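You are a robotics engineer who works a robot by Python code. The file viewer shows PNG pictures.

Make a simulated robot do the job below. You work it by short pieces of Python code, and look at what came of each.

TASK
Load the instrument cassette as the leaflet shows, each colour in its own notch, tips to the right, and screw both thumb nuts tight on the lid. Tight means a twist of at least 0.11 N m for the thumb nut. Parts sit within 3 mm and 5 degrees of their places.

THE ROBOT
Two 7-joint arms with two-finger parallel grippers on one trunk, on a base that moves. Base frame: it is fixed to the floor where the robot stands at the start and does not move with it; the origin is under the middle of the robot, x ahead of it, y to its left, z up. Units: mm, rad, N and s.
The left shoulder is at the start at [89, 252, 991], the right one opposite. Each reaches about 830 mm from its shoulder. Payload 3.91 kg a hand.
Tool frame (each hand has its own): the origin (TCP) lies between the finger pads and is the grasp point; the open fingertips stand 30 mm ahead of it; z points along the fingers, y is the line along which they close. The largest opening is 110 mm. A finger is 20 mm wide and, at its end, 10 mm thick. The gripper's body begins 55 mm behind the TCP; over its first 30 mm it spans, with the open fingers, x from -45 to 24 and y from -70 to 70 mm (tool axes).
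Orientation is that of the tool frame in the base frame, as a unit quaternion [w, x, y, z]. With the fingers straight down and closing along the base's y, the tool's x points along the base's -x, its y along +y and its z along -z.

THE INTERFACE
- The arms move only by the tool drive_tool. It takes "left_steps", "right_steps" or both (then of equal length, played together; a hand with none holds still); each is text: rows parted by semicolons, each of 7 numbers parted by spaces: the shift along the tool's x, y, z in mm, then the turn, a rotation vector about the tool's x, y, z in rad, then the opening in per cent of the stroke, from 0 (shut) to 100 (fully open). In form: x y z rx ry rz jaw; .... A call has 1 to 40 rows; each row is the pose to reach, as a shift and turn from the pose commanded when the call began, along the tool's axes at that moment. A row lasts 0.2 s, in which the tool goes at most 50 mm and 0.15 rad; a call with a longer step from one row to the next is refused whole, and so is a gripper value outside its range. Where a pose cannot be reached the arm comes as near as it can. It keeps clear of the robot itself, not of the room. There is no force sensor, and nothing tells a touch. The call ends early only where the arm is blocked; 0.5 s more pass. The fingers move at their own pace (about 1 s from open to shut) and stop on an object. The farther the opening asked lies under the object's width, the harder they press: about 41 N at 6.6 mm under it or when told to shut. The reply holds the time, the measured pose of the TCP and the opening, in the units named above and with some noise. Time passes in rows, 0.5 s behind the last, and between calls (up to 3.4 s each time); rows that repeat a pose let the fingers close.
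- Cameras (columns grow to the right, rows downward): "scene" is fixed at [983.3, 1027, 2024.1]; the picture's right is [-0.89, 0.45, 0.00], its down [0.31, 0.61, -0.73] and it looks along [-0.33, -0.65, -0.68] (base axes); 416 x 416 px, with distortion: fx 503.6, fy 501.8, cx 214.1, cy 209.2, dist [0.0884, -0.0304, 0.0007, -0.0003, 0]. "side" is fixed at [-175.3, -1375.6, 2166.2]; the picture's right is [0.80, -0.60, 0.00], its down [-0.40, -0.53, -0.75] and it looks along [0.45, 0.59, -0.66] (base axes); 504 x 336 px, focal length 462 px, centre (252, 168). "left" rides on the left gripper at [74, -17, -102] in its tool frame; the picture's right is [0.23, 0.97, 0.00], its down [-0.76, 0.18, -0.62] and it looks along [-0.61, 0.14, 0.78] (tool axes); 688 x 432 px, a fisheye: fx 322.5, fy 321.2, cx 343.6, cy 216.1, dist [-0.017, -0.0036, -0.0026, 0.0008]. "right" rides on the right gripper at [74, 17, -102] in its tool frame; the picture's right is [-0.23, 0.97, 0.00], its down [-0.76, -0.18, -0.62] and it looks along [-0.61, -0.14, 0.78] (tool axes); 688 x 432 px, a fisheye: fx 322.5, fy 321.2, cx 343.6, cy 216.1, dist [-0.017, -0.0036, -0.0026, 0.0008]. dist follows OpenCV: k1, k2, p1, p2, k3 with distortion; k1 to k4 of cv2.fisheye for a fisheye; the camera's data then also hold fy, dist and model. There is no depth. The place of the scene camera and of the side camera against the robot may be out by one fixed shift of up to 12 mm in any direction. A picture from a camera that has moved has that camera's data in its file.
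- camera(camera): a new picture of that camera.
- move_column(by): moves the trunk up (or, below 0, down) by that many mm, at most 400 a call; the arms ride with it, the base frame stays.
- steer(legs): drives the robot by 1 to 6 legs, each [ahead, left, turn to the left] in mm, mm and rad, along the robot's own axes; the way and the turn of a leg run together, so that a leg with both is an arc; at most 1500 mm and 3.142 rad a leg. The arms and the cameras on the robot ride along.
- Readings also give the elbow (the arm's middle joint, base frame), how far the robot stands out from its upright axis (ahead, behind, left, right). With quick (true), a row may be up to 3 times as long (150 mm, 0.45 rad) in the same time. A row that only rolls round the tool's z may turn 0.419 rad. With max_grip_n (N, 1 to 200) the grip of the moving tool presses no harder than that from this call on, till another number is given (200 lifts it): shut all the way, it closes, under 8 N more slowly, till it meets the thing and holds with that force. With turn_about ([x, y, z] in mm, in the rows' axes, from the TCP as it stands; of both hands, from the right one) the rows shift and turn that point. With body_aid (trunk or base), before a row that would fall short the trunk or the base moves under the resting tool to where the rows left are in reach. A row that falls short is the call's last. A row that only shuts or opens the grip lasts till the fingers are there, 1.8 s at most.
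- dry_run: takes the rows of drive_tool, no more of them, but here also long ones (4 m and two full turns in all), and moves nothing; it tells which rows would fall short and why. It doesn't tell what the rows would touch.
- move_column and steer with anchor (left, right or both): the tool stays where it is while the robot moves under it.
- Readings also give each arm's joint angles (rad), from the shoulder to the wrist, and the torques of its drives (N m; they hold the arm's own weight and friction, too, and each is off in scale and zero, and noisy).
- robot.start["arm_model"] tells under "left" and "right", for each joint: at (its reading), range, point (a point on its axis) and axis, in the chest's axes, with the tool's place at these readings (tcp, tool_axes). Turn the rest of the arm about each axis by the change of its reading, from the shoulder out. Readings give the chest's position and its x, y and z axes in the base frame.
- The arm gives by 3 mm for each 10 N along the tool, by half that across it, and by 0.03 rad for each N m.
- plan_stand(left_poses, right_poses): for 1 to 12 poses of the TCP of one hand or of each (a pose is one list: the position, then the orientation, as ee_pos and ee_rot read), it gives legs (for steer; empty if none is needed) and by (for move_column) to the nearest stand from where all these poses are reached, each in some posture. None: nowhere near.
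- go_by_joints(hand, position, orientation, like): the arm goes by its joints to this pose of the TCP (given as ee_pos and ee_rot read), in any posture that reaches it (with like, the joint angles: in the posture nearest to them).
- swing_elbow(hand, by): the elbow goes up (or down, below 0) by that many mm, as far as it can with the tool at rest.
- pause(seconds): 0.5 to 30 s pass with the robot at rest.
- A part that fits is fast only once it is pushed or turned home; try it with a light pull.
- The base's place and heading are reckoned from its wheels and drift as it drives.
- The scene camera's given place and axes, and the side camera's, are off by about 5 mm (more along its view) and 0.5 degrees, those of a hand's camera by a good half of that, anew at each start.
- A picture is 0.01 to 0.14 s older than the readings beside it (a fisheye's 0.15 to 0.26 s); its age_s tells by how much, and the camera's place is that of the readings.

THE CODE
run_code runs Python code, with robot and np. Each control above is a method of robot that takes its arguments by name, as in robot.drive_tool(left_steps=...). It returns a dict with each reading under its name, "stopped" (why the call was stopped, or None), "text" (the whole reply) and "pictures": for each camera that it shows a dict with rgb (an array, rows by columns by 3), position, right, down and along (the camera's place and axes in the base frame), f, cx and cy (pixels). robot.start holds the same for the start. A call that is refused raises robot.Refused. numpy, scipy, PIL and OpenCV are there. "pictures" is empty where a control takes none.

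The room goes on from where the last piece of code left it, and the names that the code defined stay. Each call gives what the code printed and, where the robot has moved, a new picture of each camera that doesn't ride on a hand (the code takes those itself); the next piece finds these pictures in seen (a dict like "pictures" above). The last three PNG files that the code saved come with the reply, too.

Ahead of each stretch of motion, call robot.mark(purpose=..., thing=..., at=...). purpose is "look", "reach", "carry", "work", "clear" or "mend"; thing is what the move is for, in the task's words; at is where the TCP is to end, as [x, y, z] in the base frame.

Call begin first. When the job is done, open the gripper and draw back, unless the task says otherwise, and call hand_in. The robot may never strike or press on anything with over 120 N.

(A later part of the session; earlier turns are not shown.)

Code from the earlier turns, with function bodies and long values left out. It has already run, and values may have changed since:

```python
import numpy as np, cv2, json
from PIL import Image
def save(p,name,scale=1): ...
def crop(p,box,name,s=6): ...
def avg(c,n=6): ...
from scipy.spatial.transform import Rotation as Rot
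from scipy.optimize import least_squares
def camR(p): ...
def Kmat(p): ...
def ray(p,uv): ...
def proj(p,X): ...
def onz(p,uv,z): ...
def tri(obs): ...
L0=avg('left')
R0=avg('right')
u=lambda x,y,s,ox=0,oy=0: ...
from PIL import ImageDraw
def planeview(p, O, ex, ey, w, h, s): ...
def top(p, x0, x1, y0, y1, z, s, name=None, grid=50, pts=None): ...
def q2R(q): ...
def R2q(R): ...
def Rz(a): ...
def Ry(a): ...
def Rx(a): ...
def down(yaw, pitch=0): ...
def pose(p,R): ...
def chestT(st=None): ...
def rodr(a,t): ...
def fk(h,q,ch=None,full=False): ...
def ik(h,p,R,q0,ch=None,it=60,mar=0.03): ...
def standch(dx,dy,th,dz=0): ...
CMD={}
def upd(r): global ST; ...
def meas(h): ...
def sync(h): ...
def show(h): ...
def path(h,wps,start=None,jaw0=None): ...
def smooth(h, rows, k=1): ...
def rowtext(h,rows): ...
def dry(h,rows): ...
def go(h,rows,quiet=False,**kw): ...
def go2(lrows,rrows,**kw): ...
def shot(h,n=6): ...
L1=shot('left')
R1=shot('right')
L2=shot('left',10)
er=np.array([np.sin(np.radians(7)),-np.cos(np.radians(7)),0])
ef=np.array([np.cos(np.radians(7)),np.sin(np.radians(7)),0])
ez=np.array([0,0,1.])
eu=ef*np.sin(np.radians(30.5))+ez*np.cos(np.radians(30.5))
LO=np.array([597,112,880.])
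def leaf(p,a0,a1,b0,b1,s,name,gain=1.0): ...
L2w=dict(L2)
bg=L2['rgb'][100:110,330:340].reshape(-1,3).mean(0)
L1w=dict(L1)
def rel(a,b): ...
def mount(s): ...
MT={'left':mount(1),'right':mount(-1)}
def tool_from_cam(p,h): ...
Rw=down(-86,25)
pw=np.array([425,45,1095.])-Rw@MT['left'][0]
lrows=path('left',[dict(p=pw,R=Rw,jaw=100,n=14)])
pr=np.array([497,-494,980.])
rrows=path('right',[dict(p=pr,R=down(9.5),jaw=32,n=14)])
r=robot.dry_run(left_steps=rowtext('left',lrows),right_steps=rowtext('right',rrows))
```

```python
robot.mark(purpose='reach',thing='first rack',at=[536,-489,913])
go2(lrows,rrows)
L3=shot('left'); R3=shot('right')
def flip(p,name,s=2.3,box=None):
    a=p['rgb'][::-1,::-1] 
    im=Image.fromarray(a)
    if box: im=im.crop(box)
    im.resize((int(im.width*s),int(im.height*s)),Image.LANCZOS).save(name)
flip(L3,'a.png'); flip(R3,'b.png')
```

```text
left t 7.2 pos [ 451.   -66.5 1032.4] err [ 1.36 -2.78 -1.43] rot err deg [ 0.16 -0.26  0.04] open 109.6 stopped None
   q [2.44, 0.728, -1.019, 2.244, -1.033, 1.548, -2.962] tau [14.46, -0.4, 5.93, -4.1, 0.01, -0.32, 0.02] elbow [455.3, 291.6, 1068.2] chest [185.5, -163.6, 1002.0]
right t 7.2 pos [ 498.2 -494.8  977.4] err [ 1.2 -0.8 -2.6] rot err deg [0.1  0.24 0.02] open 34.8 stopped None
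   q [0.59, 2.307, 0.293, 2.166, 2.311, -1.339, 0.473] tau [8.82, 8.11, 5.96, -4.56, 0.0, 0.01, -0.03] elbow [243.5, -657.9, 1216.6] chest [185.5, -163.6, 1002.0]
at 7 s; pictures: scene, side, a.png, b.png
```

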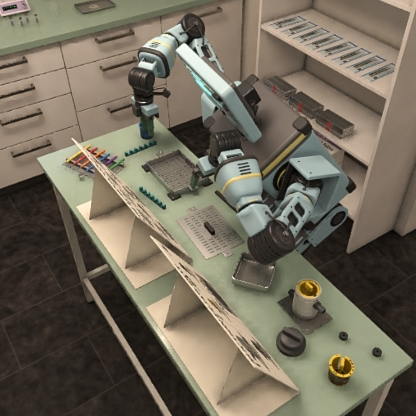

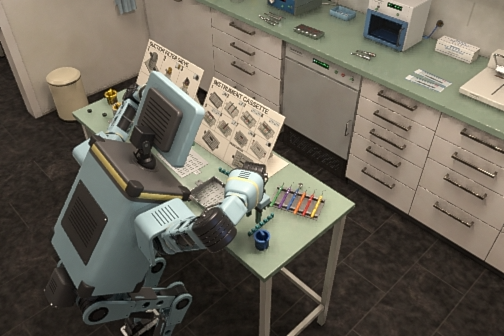

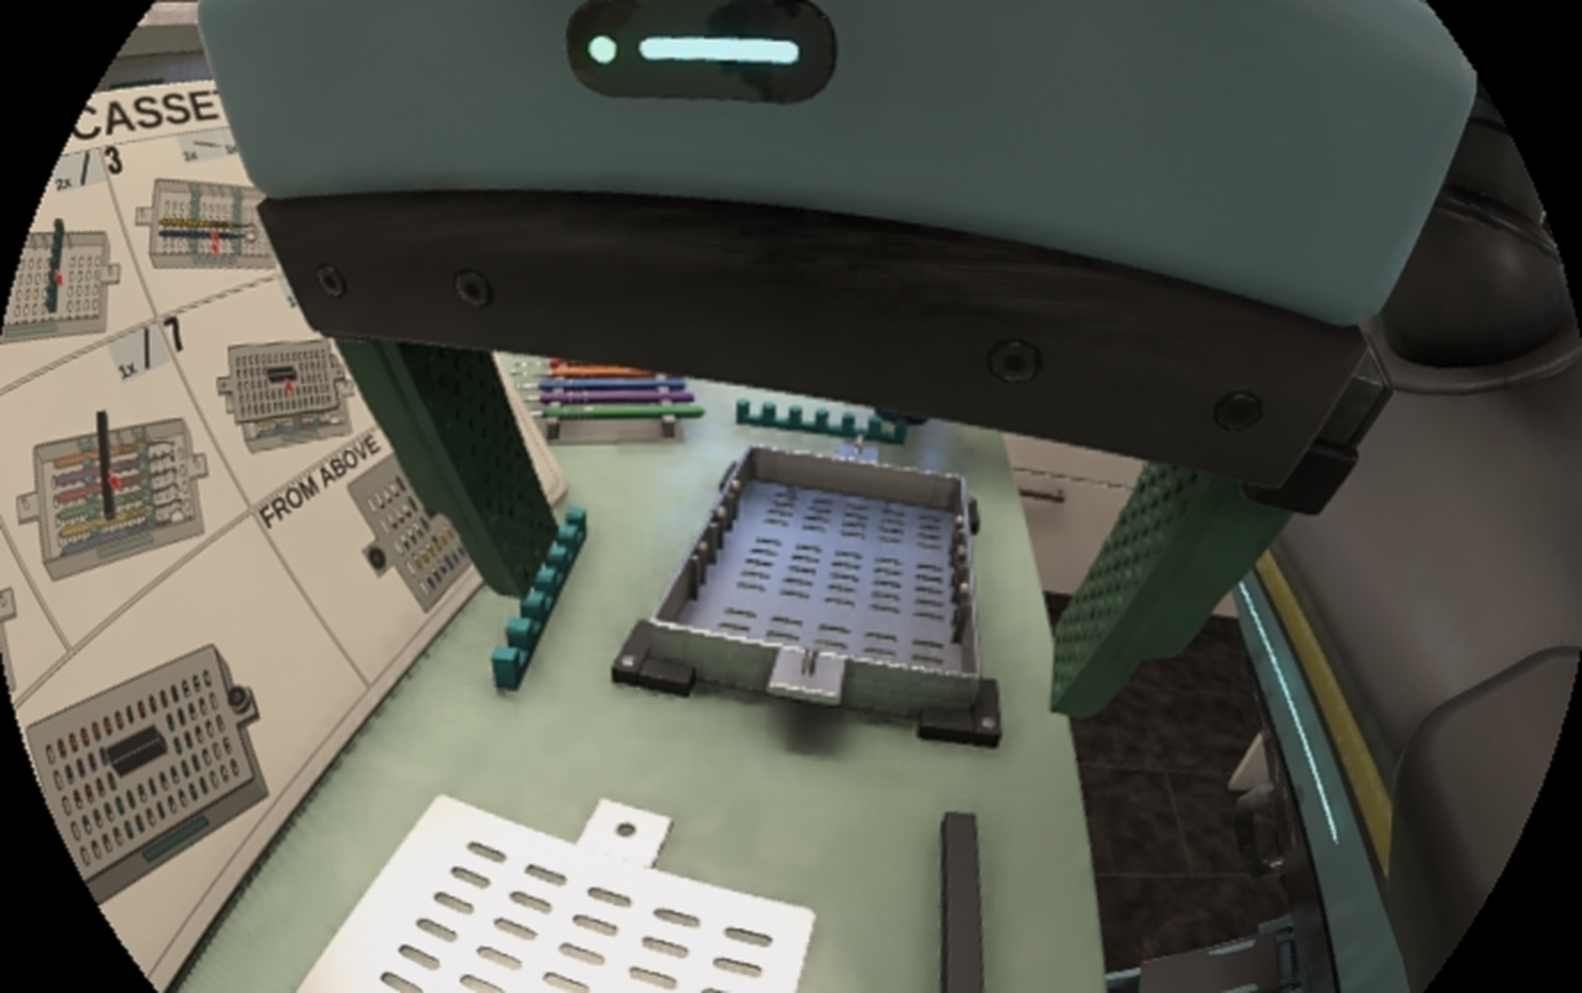

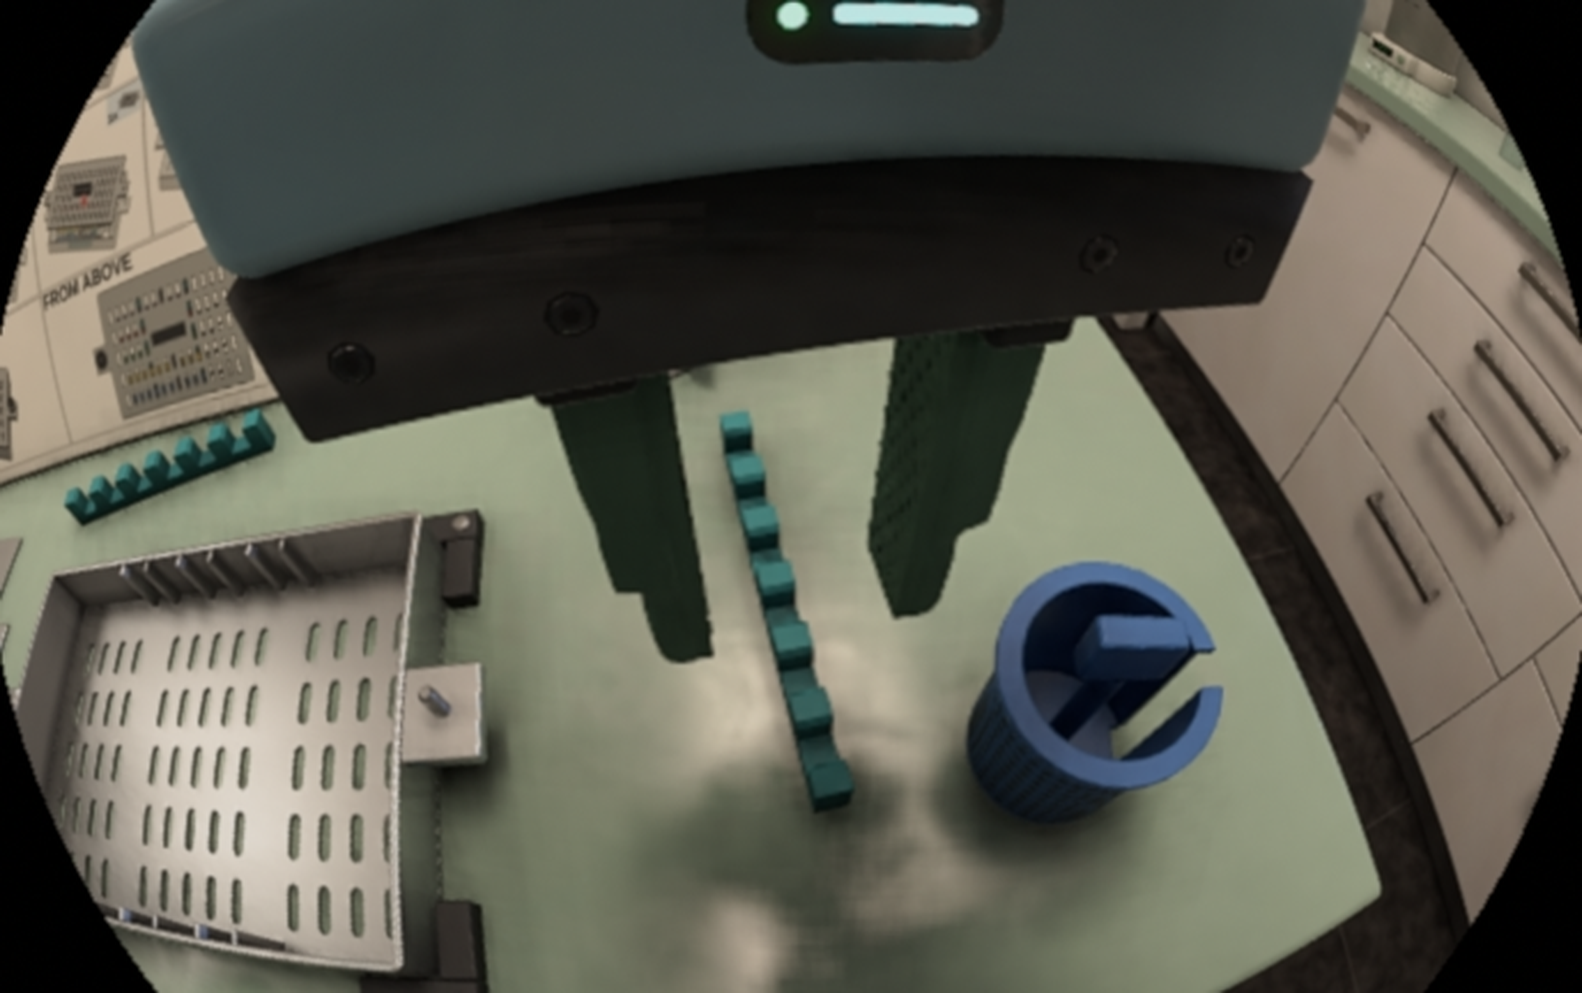

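```python
def frame(x,y,z,a):  # u to the right, v to the back, w up
    a=np.radians(a); return np.array([x,y,z],float),np.array([[np.sin(a),-np.cos(a),0],[np.cos(a),np.sin(a),0],[0,0,1.]]).T
TR=frame(474,-287,878,6.3)
def W(F,uvw): return F[0]+np.array(uvw,float)@F[1].T
def fview(p,F,u0,u1,v0,v1,w,s,grid=10,lines=None,name=None,lab=20):
    a=planeview(p,W(F,[u0,v1,w]),F[1][:,0],-F[1][:,1],u1-u0,v1-v0,s)
    im=Image.fromarray(a); d=ImageDraw.Draw(im)
    if grid:
        for uu in np.arange(np.ceil(u0/grid)*grid,u1,grid):
            X=(uu-u0)*s-.5
            if uu%lab==0: d.text((X-8,2),str(int(uu)),fill=(255,0,0))
            for vv in np.arange(np.ceil(v0/grid)*grid,v1,grid):
                Y=(v1-vv)*s-.5; k=3 if (uu%lab==0 and vv%lab==0) else 1
                d.line([(X-k,Y),(X+k,Y)],fill=(255,0,0)); d.line([(X,Y-k),(X,Y+k)],fill=(255,0,0))
        for vv in np.arange(np.ceil(v0/grid)*grid,v1,grid):
            if vv%lab==0: d.text((2,(v1-vv)*s-6),str(int(vv)),fill=(255,0,0))
    if name: im.save(name)
    return im
def tile(ims,name,nc=2):
    w=max(i.width for i in ims); h=max(i.height for i in ims); nr=(len(ims)+nc-1)//nc
    o=Image.new('RGB',(w*nc,h*nr))
    for k,i in enumerate(ims): o.paste(i,((k%nc)*w,(k//nc)*h))
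    o.save(name)
V={'L0':L0,'R0':R0,'L1':L1,'R1':R1,'L3':L3,'R3':R3}
tile([fview(V[k],TR,-130,130,-85,85,2,3.2,grid=20) for k in V],'a.png')
tile([fview(V[k],TR,-130,130,-85,85,28,3.2,grid=20) for k in V],'b.png')
```

```text
at 7 s; pictures: a.png, b.png
```

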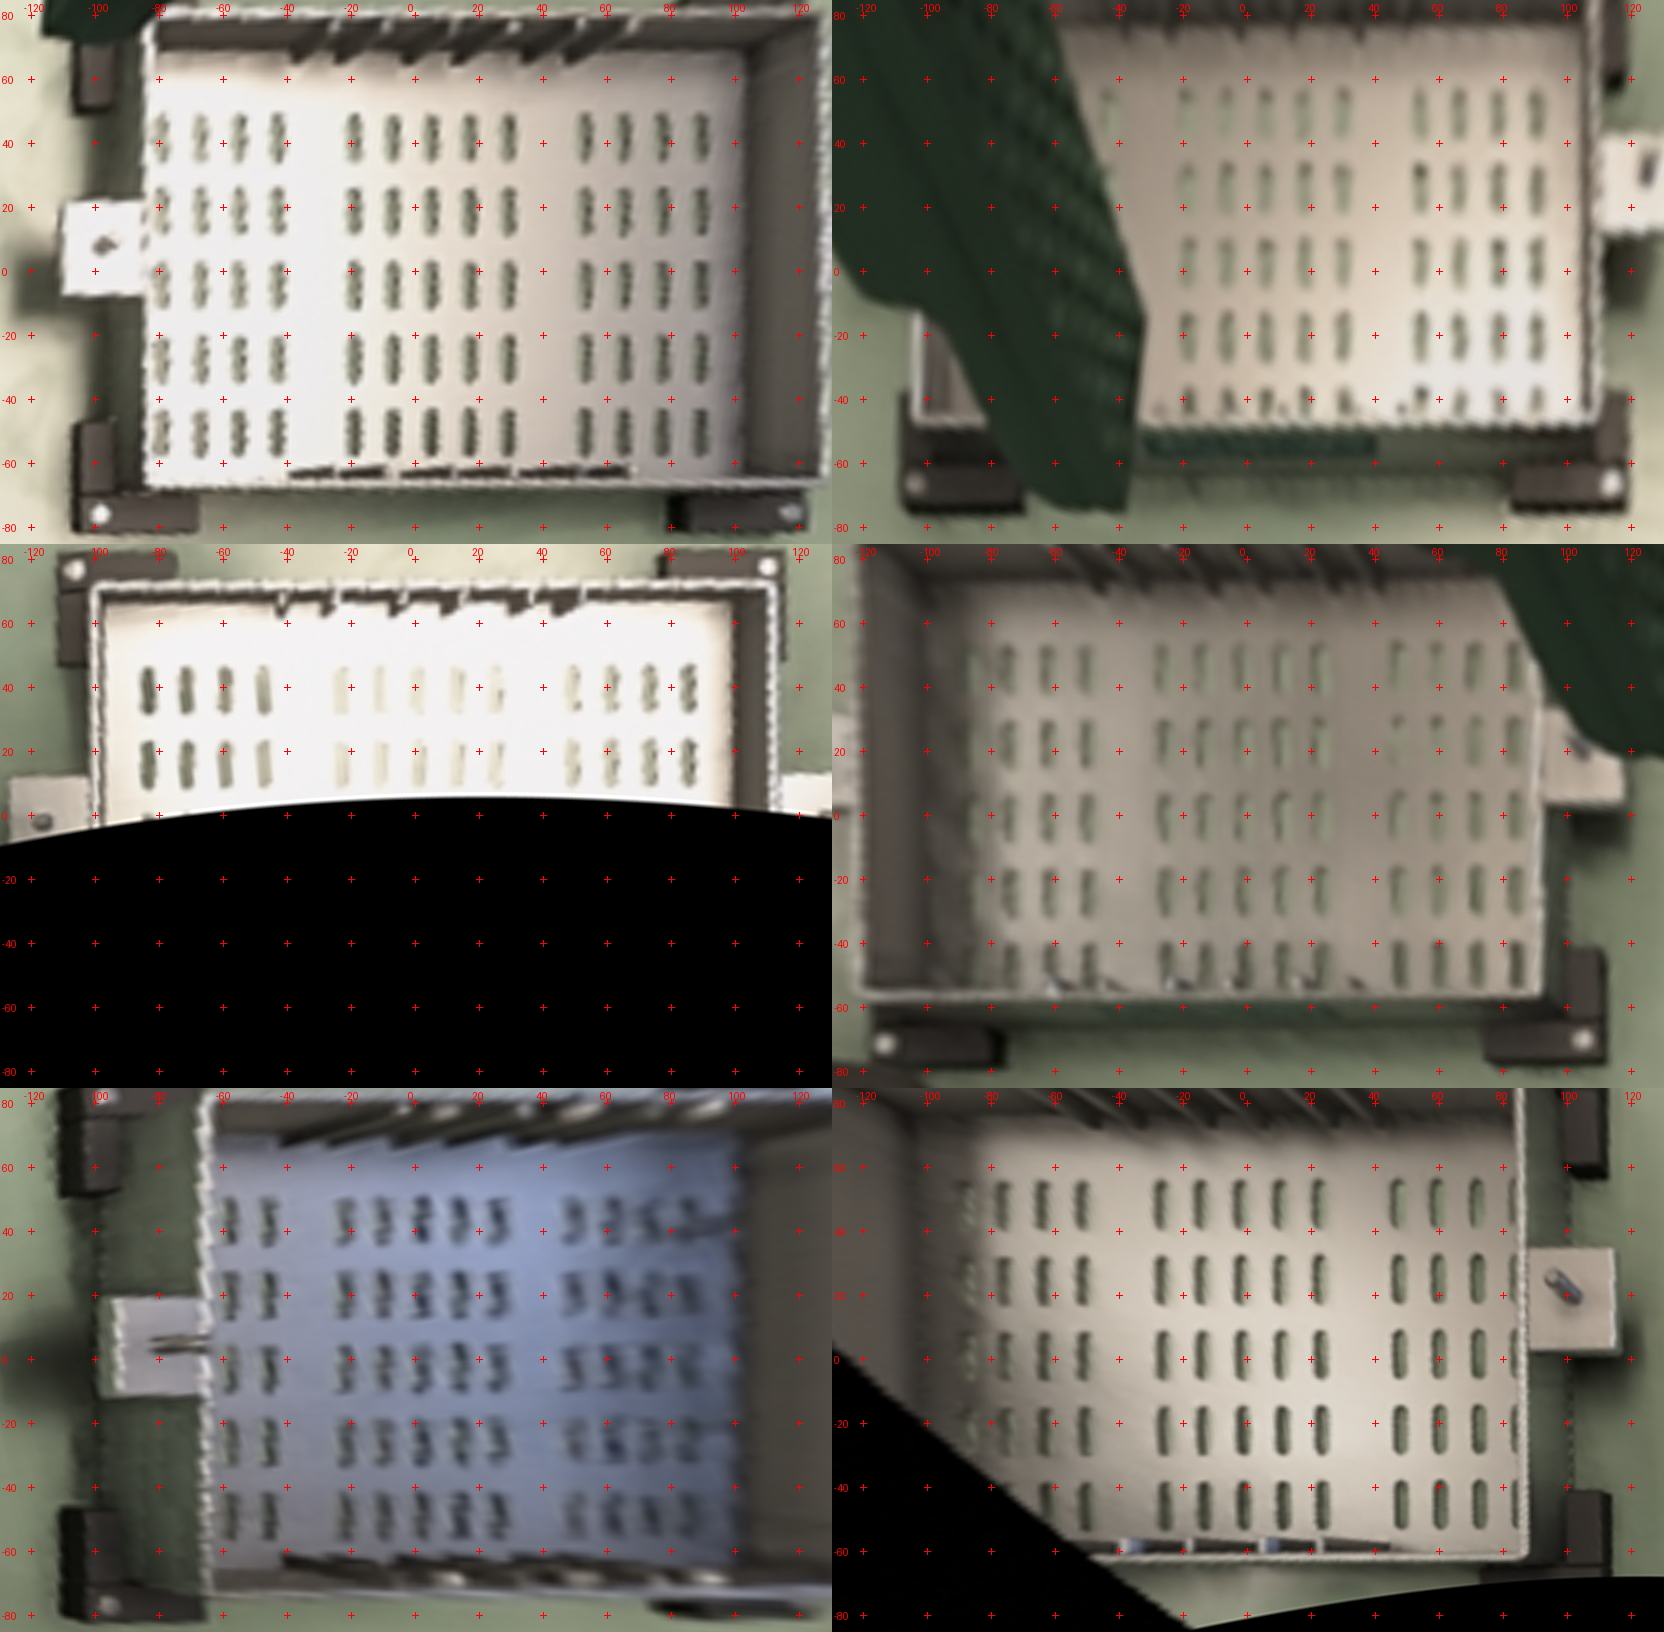

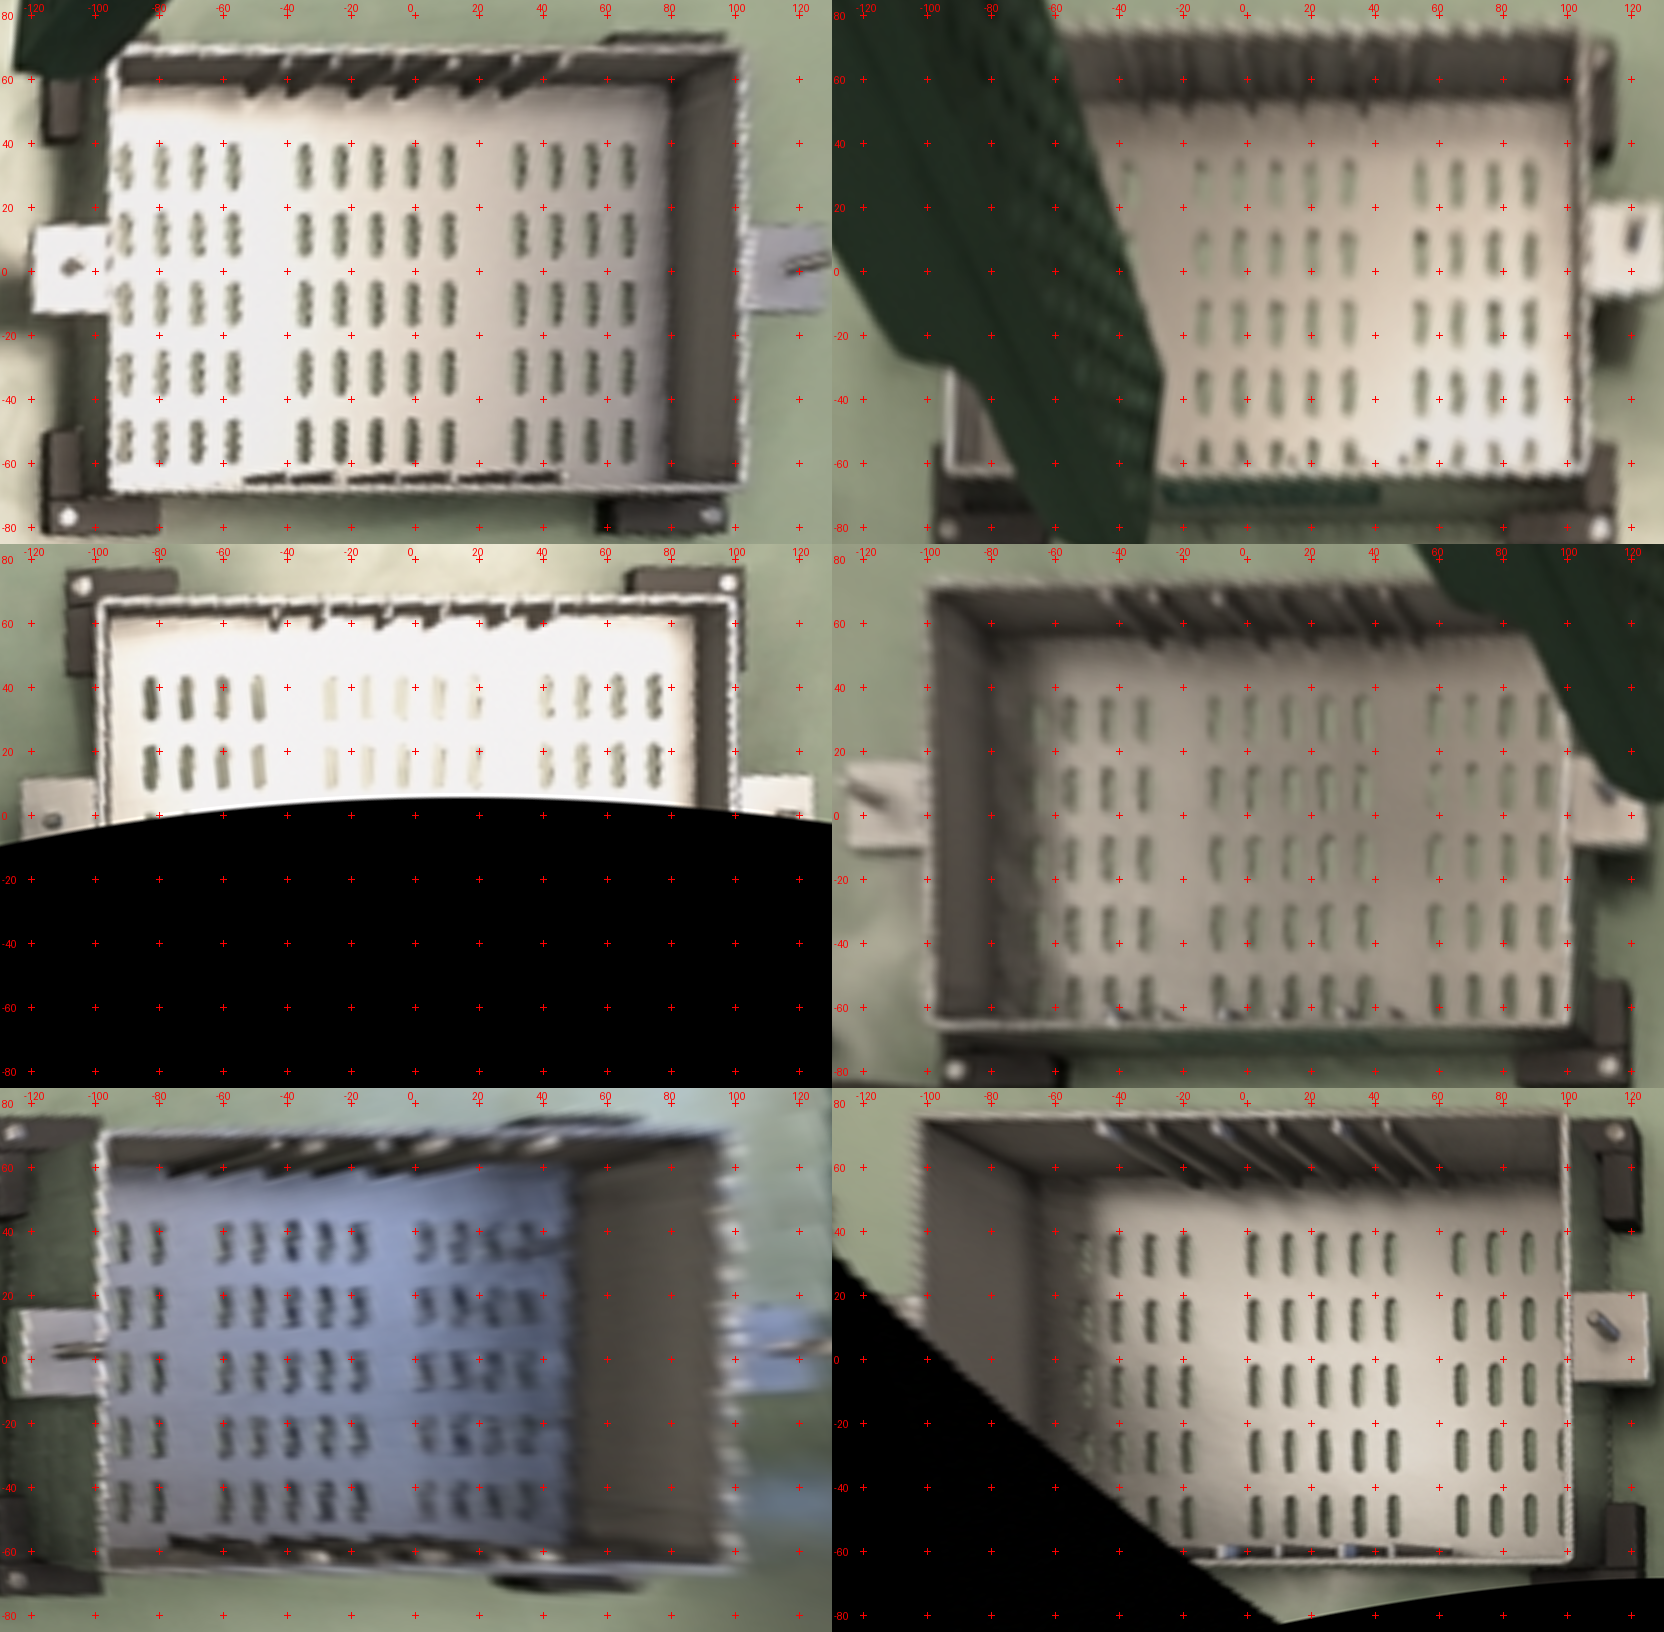

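```python
from scipy import ndimage as ndi
HP=dict(pu=12.0,pv=23.0,v0=-5.0,w=2.0)
HOLES=[(i,j) for i in range(-7,8) if abs(i)!=3 for j in range(-2,3)]
def holeuv(i,j): return np.array([i*HP['pu'],HP['v0']+j*HP['pv'],HP['w']])
def holetmpl(s):
    xs=(np.arange(int(10*s))+.5)/s-5; ys=(np.arange(int(21*s))+.5)/s-10.5; X,Y=np.meshgrid(xs,ys)
    d=np.hypot(X,np.maximum(np.abs(Y)-5.5,0)); return ndi.gaussian_filter((d>2.2).astype(np.float32),0.6*s)
def detect_holes(p,F,holes=HOLES,shift=None,thr=0.72,s=4,rad=2.5,hp=holeuv,srch=(5.5,9)):
    u0,u1,v0,v1=-110,110,-85,85
    a=planeview(p,W(F,[u0,v1,hp(0,0)[2]]),F[1][:,0],-F[1][:,1],u1-u0,v1-v0,s).astype(np.float32)
    g=0.7*a[...,0]+0.3*a[...,2]; T=holetmpl(s); C=cv2.matchTemplate(g,T,cv2.TM_CCOEFF_NORMED)
    def cpix(uu,vv): return (uu-u0)*s-T.shape[1]/2,(v1-vv)*s-T.shape[0]/2
    if shift is None:
        best=None
        for du in np.arange(-srch[0],srch[0]+.1,.5):
            for dv in np.arange(-srch[1],srch[1]+.1,.5):
                sc=0
                for ij in holes:
                    q=hp(*ij); x,y=cpix(q[0]+du,q[1]+dv); sc+=max(C[int(round(y)),int(round(x))],0)**2
                if best is None or sc>best[0]: best=(sc,du,dv)
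        shift=best[1:]
    out=[]
    for ij in holes:
        q=hp(*ij); x,y=cpix(q[0]+shift[0],q[1]+shift[1]); x=int(round(x));y=int(round(y)); r=int(rad*s)
        w=C[y-r:y+r+1,x-r:x+r+1]; iy,ix=np.unravel_index(w.argmax(),w.shape)
        if w.max()<thr or min(iy,ix)==0 or max(iy,ix)==2*r: continue
        dx=0.5*(w[iy,ix-1]-w[iy,ix+1])/(w[iy,ix-1]-2*w[iy,ix]+w[iy,ix+1]); dy=0.5*(w[iy-1,ix]-w[iy+1,ix])/(w[iy-1,ix]-2*w[iy,ix]+w[iy+1,ix])
        uu=u0+(x-r+ix+dx+T.shape[1]/2)/s; vv=v1-(y-r+iy+dy+T.shape[0]/2)/s
        out.append((ij,proj(p,W(F,[uu,vv,q[2]]))[0]))
    return out,shift
L0['h']='left';R0['h']='right'
for k,p in V.items():
    p['holes'],sh=detect_holes(p,TR,shift={'L0':(5.5,1),'R0':(6.5,8)}.get(k)); print(k,len(p['holes']),sh)
def withpose(p,pos,R):
    q=dict(p); q['position']=pos; q['right'],q['down'],q['along']=R.T; return q
def pnp(p,F,obs):
    X=np.array([W(F,holeuv(*ij)) for ij,_ in obs]); U=np.array([u_ for _,u_ in obs]); R0_=camR(p)
    def f(x): return (proj(withpose(p,p['position']+x[:3],Rot.from_rotvec(x[3:]/300).as_matrix()@R0_),X)-U).ravel()
    r=least_squares(f,np.zeros(6),loss='soft_l1',f_scale=0.3); return r.x,np.sqrt(np.mean(r.fun**2)),np.median(np.abs(r.fun))
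for k,p in V.items(): print(k,pnp(p,TR,p['holes']))
# fingers
def toolcam(p,h):
    t,M=MT[h]; return withpose(p,t,M)
def overlay(p,segs,name,box,s=6,col=(255,0,0)):
    im=Image.fromarray(p['rgb']).crop(box); im=im.resize((im.width*s,im.height*s),Image.BICUBIC); d=ImageDraw.Draw(im)
    for sg in segs:
        sg=np.array(sg,float); c=col
        pts=np.concatenate([np.linspace(sg[i],sg[i+1],8) for i in range(len(sg)-1)])
        uv=(proj(p,pts)-box[:2]+.5)*s-.5; d.line([tuple(x) for x in uv],fill=c)
    im=im.rotate(180)
    if name: im.save(name)
    return im
def fingersegs(o):
    S_=[]
    for sg in(1,-1):
        y0=sg*o/2;y1=sg*(o/2+10)
        S_+=[[[10,y0,-30],[10,y0,30],[-10,y0,30],[-10,y0,-30]],[[10,y0,30],[10,y1,30],[10,y1,10]]]
    return S_
def bright(p,g=0.6):
    q=dict(p); q['rgb']=(255*(p['rgb']/255.)**g).astype(np.uint8); return q
overlay(toolcam(bright(R3),'right'),fingersegs(35),'a.png',(220,125,470,300),6)
overlay(toolcam(bright(L2),'left'),fingersegs(5),'b.png',(260,125,440,290),6)
```

```text
L0 65 (5.5, 1)
R0 34 (6.5, 8)
L1 28 (np.float64(1.0), np.float64(-1.5))
R1 52 (np.float64(-2.0), np.float64(5.0))
L3 55 (np.float64(2.0), np.float64(2.0))
R3 49 (np.float64(-2.0), np.float64(6.5))
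L0 (array([ 0.91,  4.25,  0.06,  0.32,  1.38, -0.44]), np.float64(0.08982404605525013), np.float64(0.05727748073145733))
R0 (array([-1.65, 11.81, -1.33, -4.11,  2.97, -0.84]), np.float64(0.10234556826701394), np.float64(0.06536974099999782))
L1 (array([ 7.07,  3.74, -2.86, -2.32,  3.94, -1.73]), np.float64(0.3578674400940364), np.float64(0.1290055856569552))
R1 (array([-1.04,  2.56, -3.03, -0.22,  3.12, -2.97]), np.float64(0.2306182764846905), np.float64(0.13806191018269942))
L3 (array([-0.9 ,  2.05, -2.69, -1.69,  0.01, -1.15]), np.float64(0.17792149501815263), np.float64(0.07112074747331576))
R3 (array([-4.91,  3.11, -4.08, -0.78,  2.41, -2.19]), np.float64(0.2439497635845531), np.float64(0.07508107025762456))
at 7 s; pictures: a.png, b.png
```

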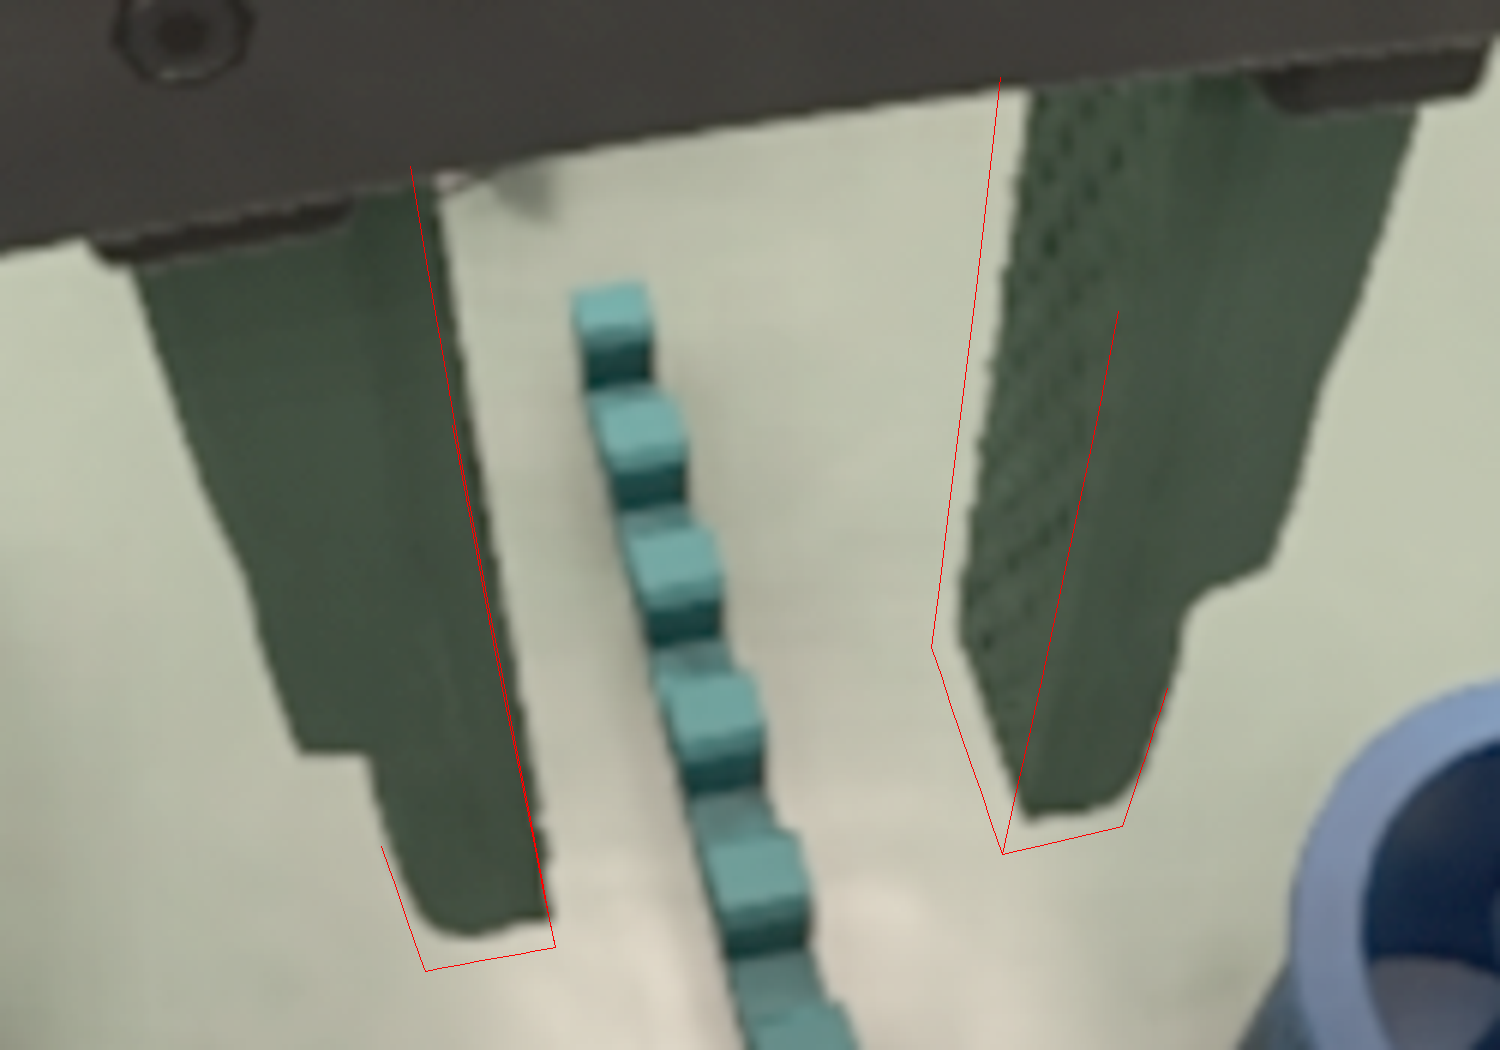

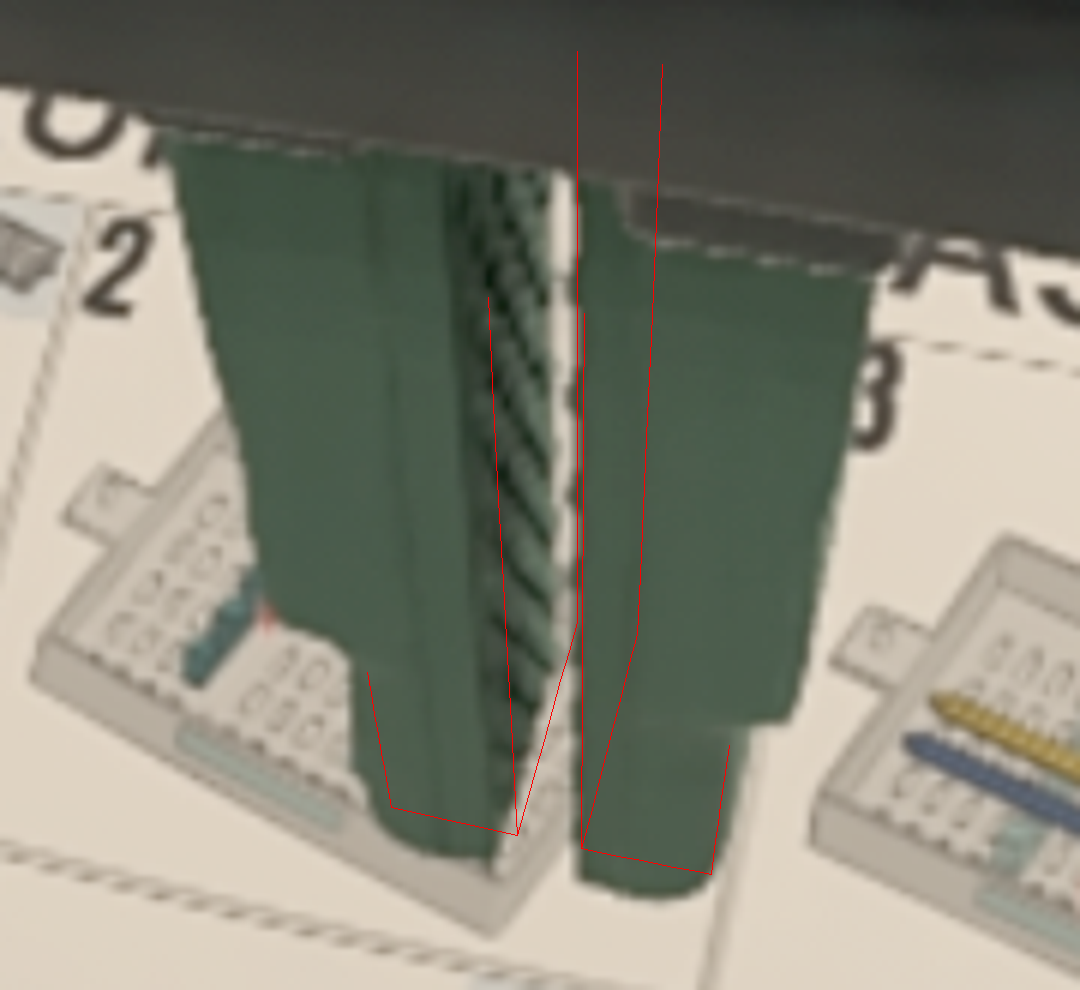

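```python
ims=[]
BX={}
for k,p,h in[('L3',L3,'left'),('L0',L0,'left'),('R1',R1,'right'),('R0',R0,'right')]:
    tc=toolcam(bright(p,0.7),h)
    for sg in(1,-1):
        c=proj(tc,[0,sg*57,28])[0].round().astype(int); box=(c[0]-25,c[1]-30,c[0]+25,c[1]+30); BX[k,sg]=box
        ims.append(overlay(tc,fingersegs(110),None,box,8))
tile(ims,'a.png',4); print(BX)
```

```text
{('L3', 1): (np.int64(427), np.int64(164), np.int64(477), np.int64(224)), ('L3', -1): (np.int64(199), np.int64(118), np.int64(249), np.int64(178)), ('L0', 1): (np.int64(427), np.int64(164), np.int64(477), np.int64(224)), ('L0', -1): (np.int64(199), np.int64(118), np.int64(249), np.int64(178)), ('R1', 1): (np.int64(438), np.int64(118), np.int64(488), np.int64(178)), ('R1', -1): (np.int64(210), np.int64(164), np.int64(260), np.int64(224)), ('R0', 1): (np.int64(438), np.int64(118), np.int64(488), np.int64(178)), ('R0', -1): (np.int64(210), np.int64(164), np.int64(260), np.int64(224))}
at 7 s; pictures: a.png
```

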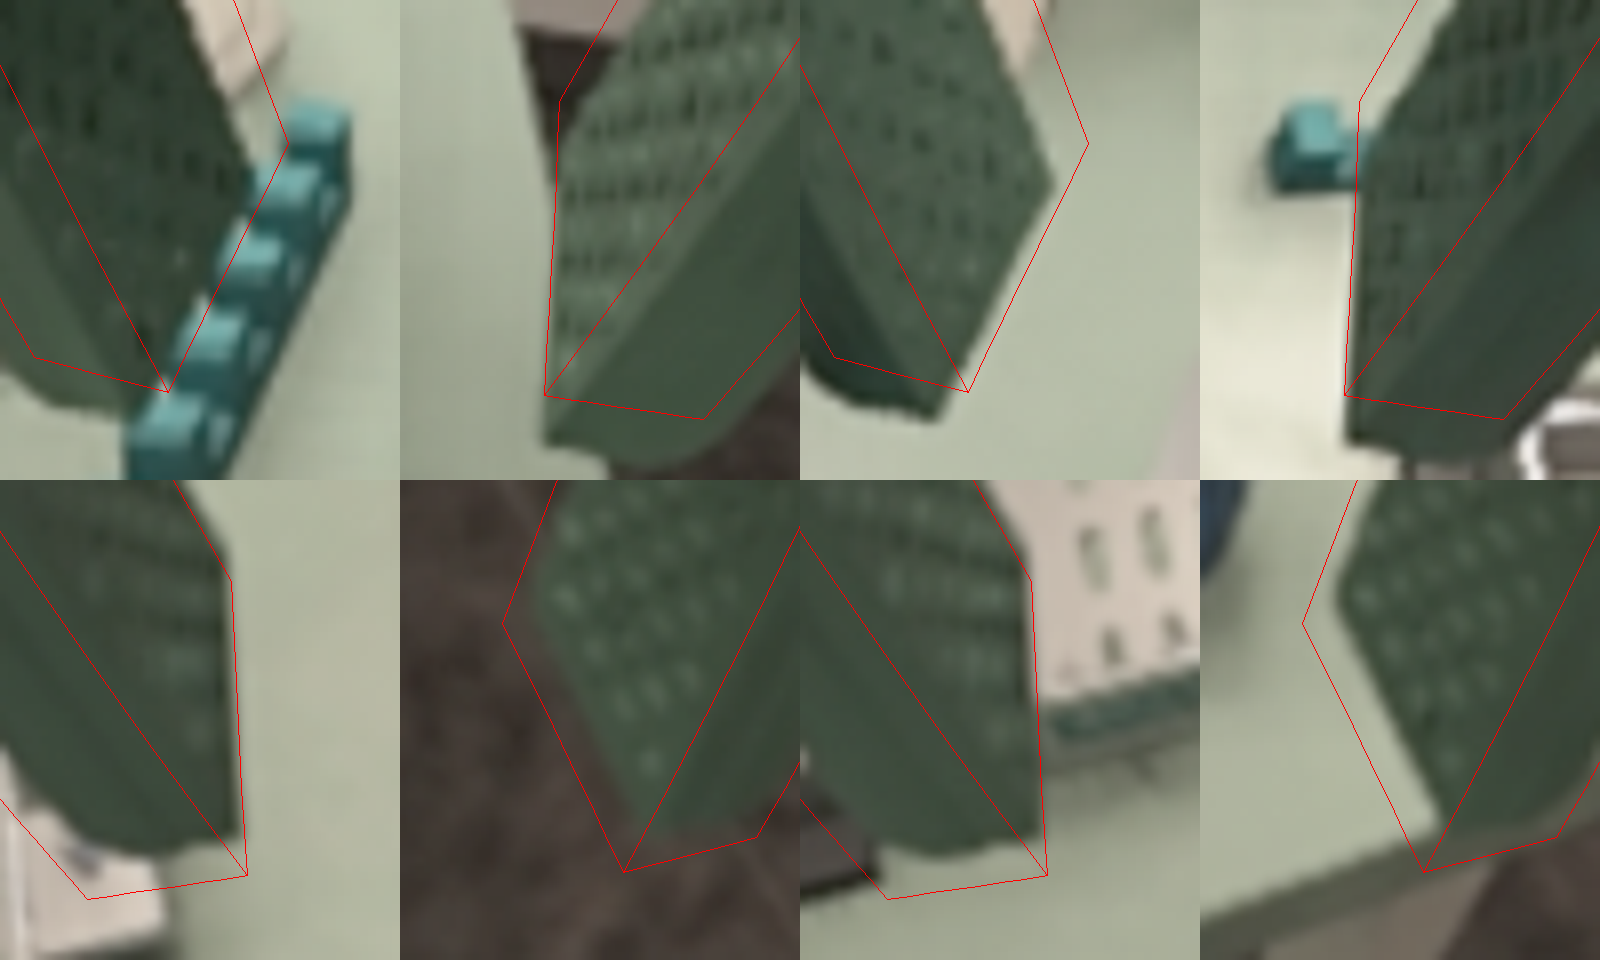

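```python
def unrot(box,s,x,y): return np.array([box[2]-(x+.5)/s-.5,box[3]-(y+.5)/s-.5])
def unflip(x,y,s=2.3): return np.array([687-((x+.5)/s-.5),431-((y+.5)/s-.5)])
FO=[] # hand, opening, sx, sy, pix
FO+=[('left',110,1,1,unrot(BX['L0',1],8,138,422)),('left',110,-1,1,unrot(BX['L0',1],8,256,184)),('left',110,1,-1,unrot(BX['L0',-1],8,144,443)),('left',110,-1,-1,unrot(BX['L0',-1],8,161,150))]
b=(260,125,440,290); FO+=[('left',5,1,1,unrot(b,6,497,872)),('left',5,1,-1,unrot(b,6,576,878)),('left',5,-1,1,unrot(b,6,553,662))]
FO+=[('right',110,1,1,unrot(BX['R1',1],8,239,356)),('right',110,-1,1,unrot(BX['R1',1],8,226,72)),('right',110,1,-1,unrot(BX['R0',-1],8,244,355)),('right',110,-1,-1,unrot(BX['R0',-1],8,134,117))]
b=(220,125,470,300); FO+=[('right',35,1,1,unrot(b,6,553,916)),('right',35,1,-1,unrot(b,6,1027,824)),('right',35,-1,-1,unrot(b,6,959,630))]
SCW={'left':[unflip(*q) for q in[(331,280),(473,288),(1014,360),(1238,410)]],'right':[unflip(*q) for q in[(351,363),(571,314),(1098,254),(1239,251)]]}
MT0={h:MT[h] for h in MT}
def toolpose_obs(p):
    t,M=MT0[p['h']]; R=camR(p['raw'] if 'raw' in p else p)@M.T; pos=(p['raw'] if 'raw' in p else p)['position']-R@t
    if 'tcp' in p:
        pos=(pos+p['tcp'][0])/2; R=R@Rot.from_rotvec(0.5*Rot.from_matrix(R.T@p['tcp'][1]).as_rotvec()).as_matrix()
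    return pos,R
L0['tcp']=(np.array(robot.start['left_ee_pos']),q2R(robot.start['left_ee_rot'])); R0['tcp']=(np.array(robot.start['right_ee_pos']),q2R(robot.start['right_ee_rot']))
for k in V: V[k]['stand']=0 if k in('L0','R0') else 1
rv2R=lambda v:Rot.from_rotvec(v).as_matrix()
def BA(V,verbose=True):
    global TR,MT,FG,DR
    keys=list(V); TP={k:toolpose_obs(V[k]) for k in keys}
    def unpack(x):
        m={h:(MT0[h][0]+x[6*i:6*i+3],rv2R(np.radians(x[6*i+3:6*i+6]))@MT0[h][1]) for i,h in enumerate(['left','right'])}
        F=frame(474+x[12],-287+x[13],878+x[14],6.3+x[15]); return m,F
    NB=28
    def camof(x,m,k,i):
        pos,R=TP[k]; d=x[NB+6*i:NB+6*i+6]; pos=pos+d[:3]; R=rv2R(np.radians(d[3:]))@R
        if V[k]['stand']==0: pos=Rz(x[20])@pos+[x[18],x[19],0]; R=Rz(x[20])@R
        t,M=m[V[k]['h']]; return withpose(V[k],pos+R@t,R@M),(pos,R)
    def f(x):
        m,F=unpack(x); r=[]
        for i,k in enumerate(keys):
            c,_=camof(x,m,k,i); ob=V[k]['holes']
            X=W(F,[[ij[0]*(12+x[16]),-5+ij[1]*(23+x[17]),2] for ij,_ in ob])
            r.append((proj(c,X)-np.array([q for _,q in ob])).ravel()/0.25)
            d=x[NB+6*i:NB+6*i+6]; r.append(d[:3]/0.6); r.append(d[3:]/0.07)
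        for h,o,sx,sy,px in FO:
            c=withpose(L0,*m[h]); r.append((proj(c,[sx*(10+x[21]),sy*(o/2+x[22]),30+x[23]])[0]-px)/0.5)
        for h in SCW:
            c=withpose(L0,*m[h]); X=[[24+x[24],yy,-65+x[25]] for yy in(55+x[26],28+x[27],-28-x[27],-55-x[26])]
            r.append((proj(c,X)-SCW[h]).ravel()/1.0)
        r+=[x[0:3]/2.5,x[3:6]/0.3,x[6:9]/2.5,x[9:12]/0.3,x[16:18]/[0.05,0.1],x[18:21]/[8,8,0.4],x[21:24]/[0.5,0.5,0.5],x[24:28]/20]
        return np.concatenate(r)
    s=least_squares(f,np.zeros(NB+6*len(keys)),loss='soft_l1',f_scale=1.5); x=s.x
    sd=np.sqrt(np.diag(np.linalg.inv(s.jac.T@s.jac)))
    MT,TR=unpack(x); HP['pu']=12+x[16]; HP['pv']=23+x[17]; FG=x[21:24]; DR=x[18:21]
    for i,k in enumerate(keys): V[k]['cal'],V[k]['tool']=camof(x,MT,k,i)
    if verbose:
        print('left mount',x[:6],sd[:6]); print('right mount',x[6:12],sd[6:12]); print('tray',TR[0],6.3+x[15],sd[12:16],HP); print('drift',x[18:21],'finger',x[21:24],'screws',x[24:28],'cost',s.cost,len(s.fun))
        for i,k in enumerate(keys): print(k,x[NB+6*i:NB+6*i+6], (V[k]['tool'][0]-V[k]['cmd'][0],np.degrees(Rot.from_matrix(V[k]['tool'][1]@V[k]['cmd'][1].T).as_rotvec())) if 'cmd' in V[k] else '')
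    return s
s=BA(V)
print(s.fun[-28-16-28:-28]*0.5)
tile([fview(V[k]['cal'],TR,-130,130,-85,85,28,3.2,grid=10) for k in V],'b.png')
```

```text
left mount [-2.86 -0.69 -0.59 -0.03 -0.12 -0.16] [0.34 0.25 0.65 0.07 0.09 0.08]
right mount [ 0.3   1.47  1.    0.15  0.32 -0.03] [0.32 0.23 0.65 0.07 0.08 0.08]
tray [ 476.04 -289.02  881.08] 6.777537670018286 [0.47 0.57 0.88 0.08] {'pu': np.float64(11.995826184033334), 'pv': np.float64(23.00310179946419), 'v0': -5.0, 'w': 2.0}
drift [-2.76 -0.07  0.33] finger [-0.48  0.78 -0.27] screws [-0.99  0.9  -9.04 -2.79] cost 170.52576240159158 670
L0 [-0.44 -0.34  0.54 -0.04  0.09 -0.07] 
R0 [ 0.42  0.34 -0.06 -0.02 -0.01  0.05] 
L1 [ 0.17 -1.37 -0.5  -0.04 -0.01  0.01] (array([ 0.75, -2.16, -1.38]), array([-0.06,  0.01,  0.  ]))
R1 [ 0.67 -0.57 -0.03 -0.01 -0.01 -0.16] (array([ 0.16,  0.42, -1.01]), array([ 0.02, -0.01, -0.17]))
L3 [-0.31  1.71  0.01 -0.14 -0.01  0.09] (array([ 1.19, -0.96, -0.93]), array([-0.03, -0.32,  0.18]))
R3 [-0.45  0.5   0.05  0.02  0.08 -0.02] (array([ 1.48,  0.81, -2.41]), array([ 0.1 ,  0.31, -0.03]))
[ 0.04  0.11  0.55 -0.14  0.1  -0.22  0.23 -0.01  0.09  0.13  0.1  -0.9   0.74  1.51 -0.18 -0.5   0.17  0.65 -0.36 -0.23 -0.21 -0.52 -0.26  0.21  0.52  0.06 -0.17 -0.37
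  0.89  0.34  1.04  0.69 -0.49 -0.15 -0.5  -0.04 -0.1   0.06  0.1   0.16  0.1  -0.14 -0.12 -0.06]
at 7 s; pictures: b.png
```

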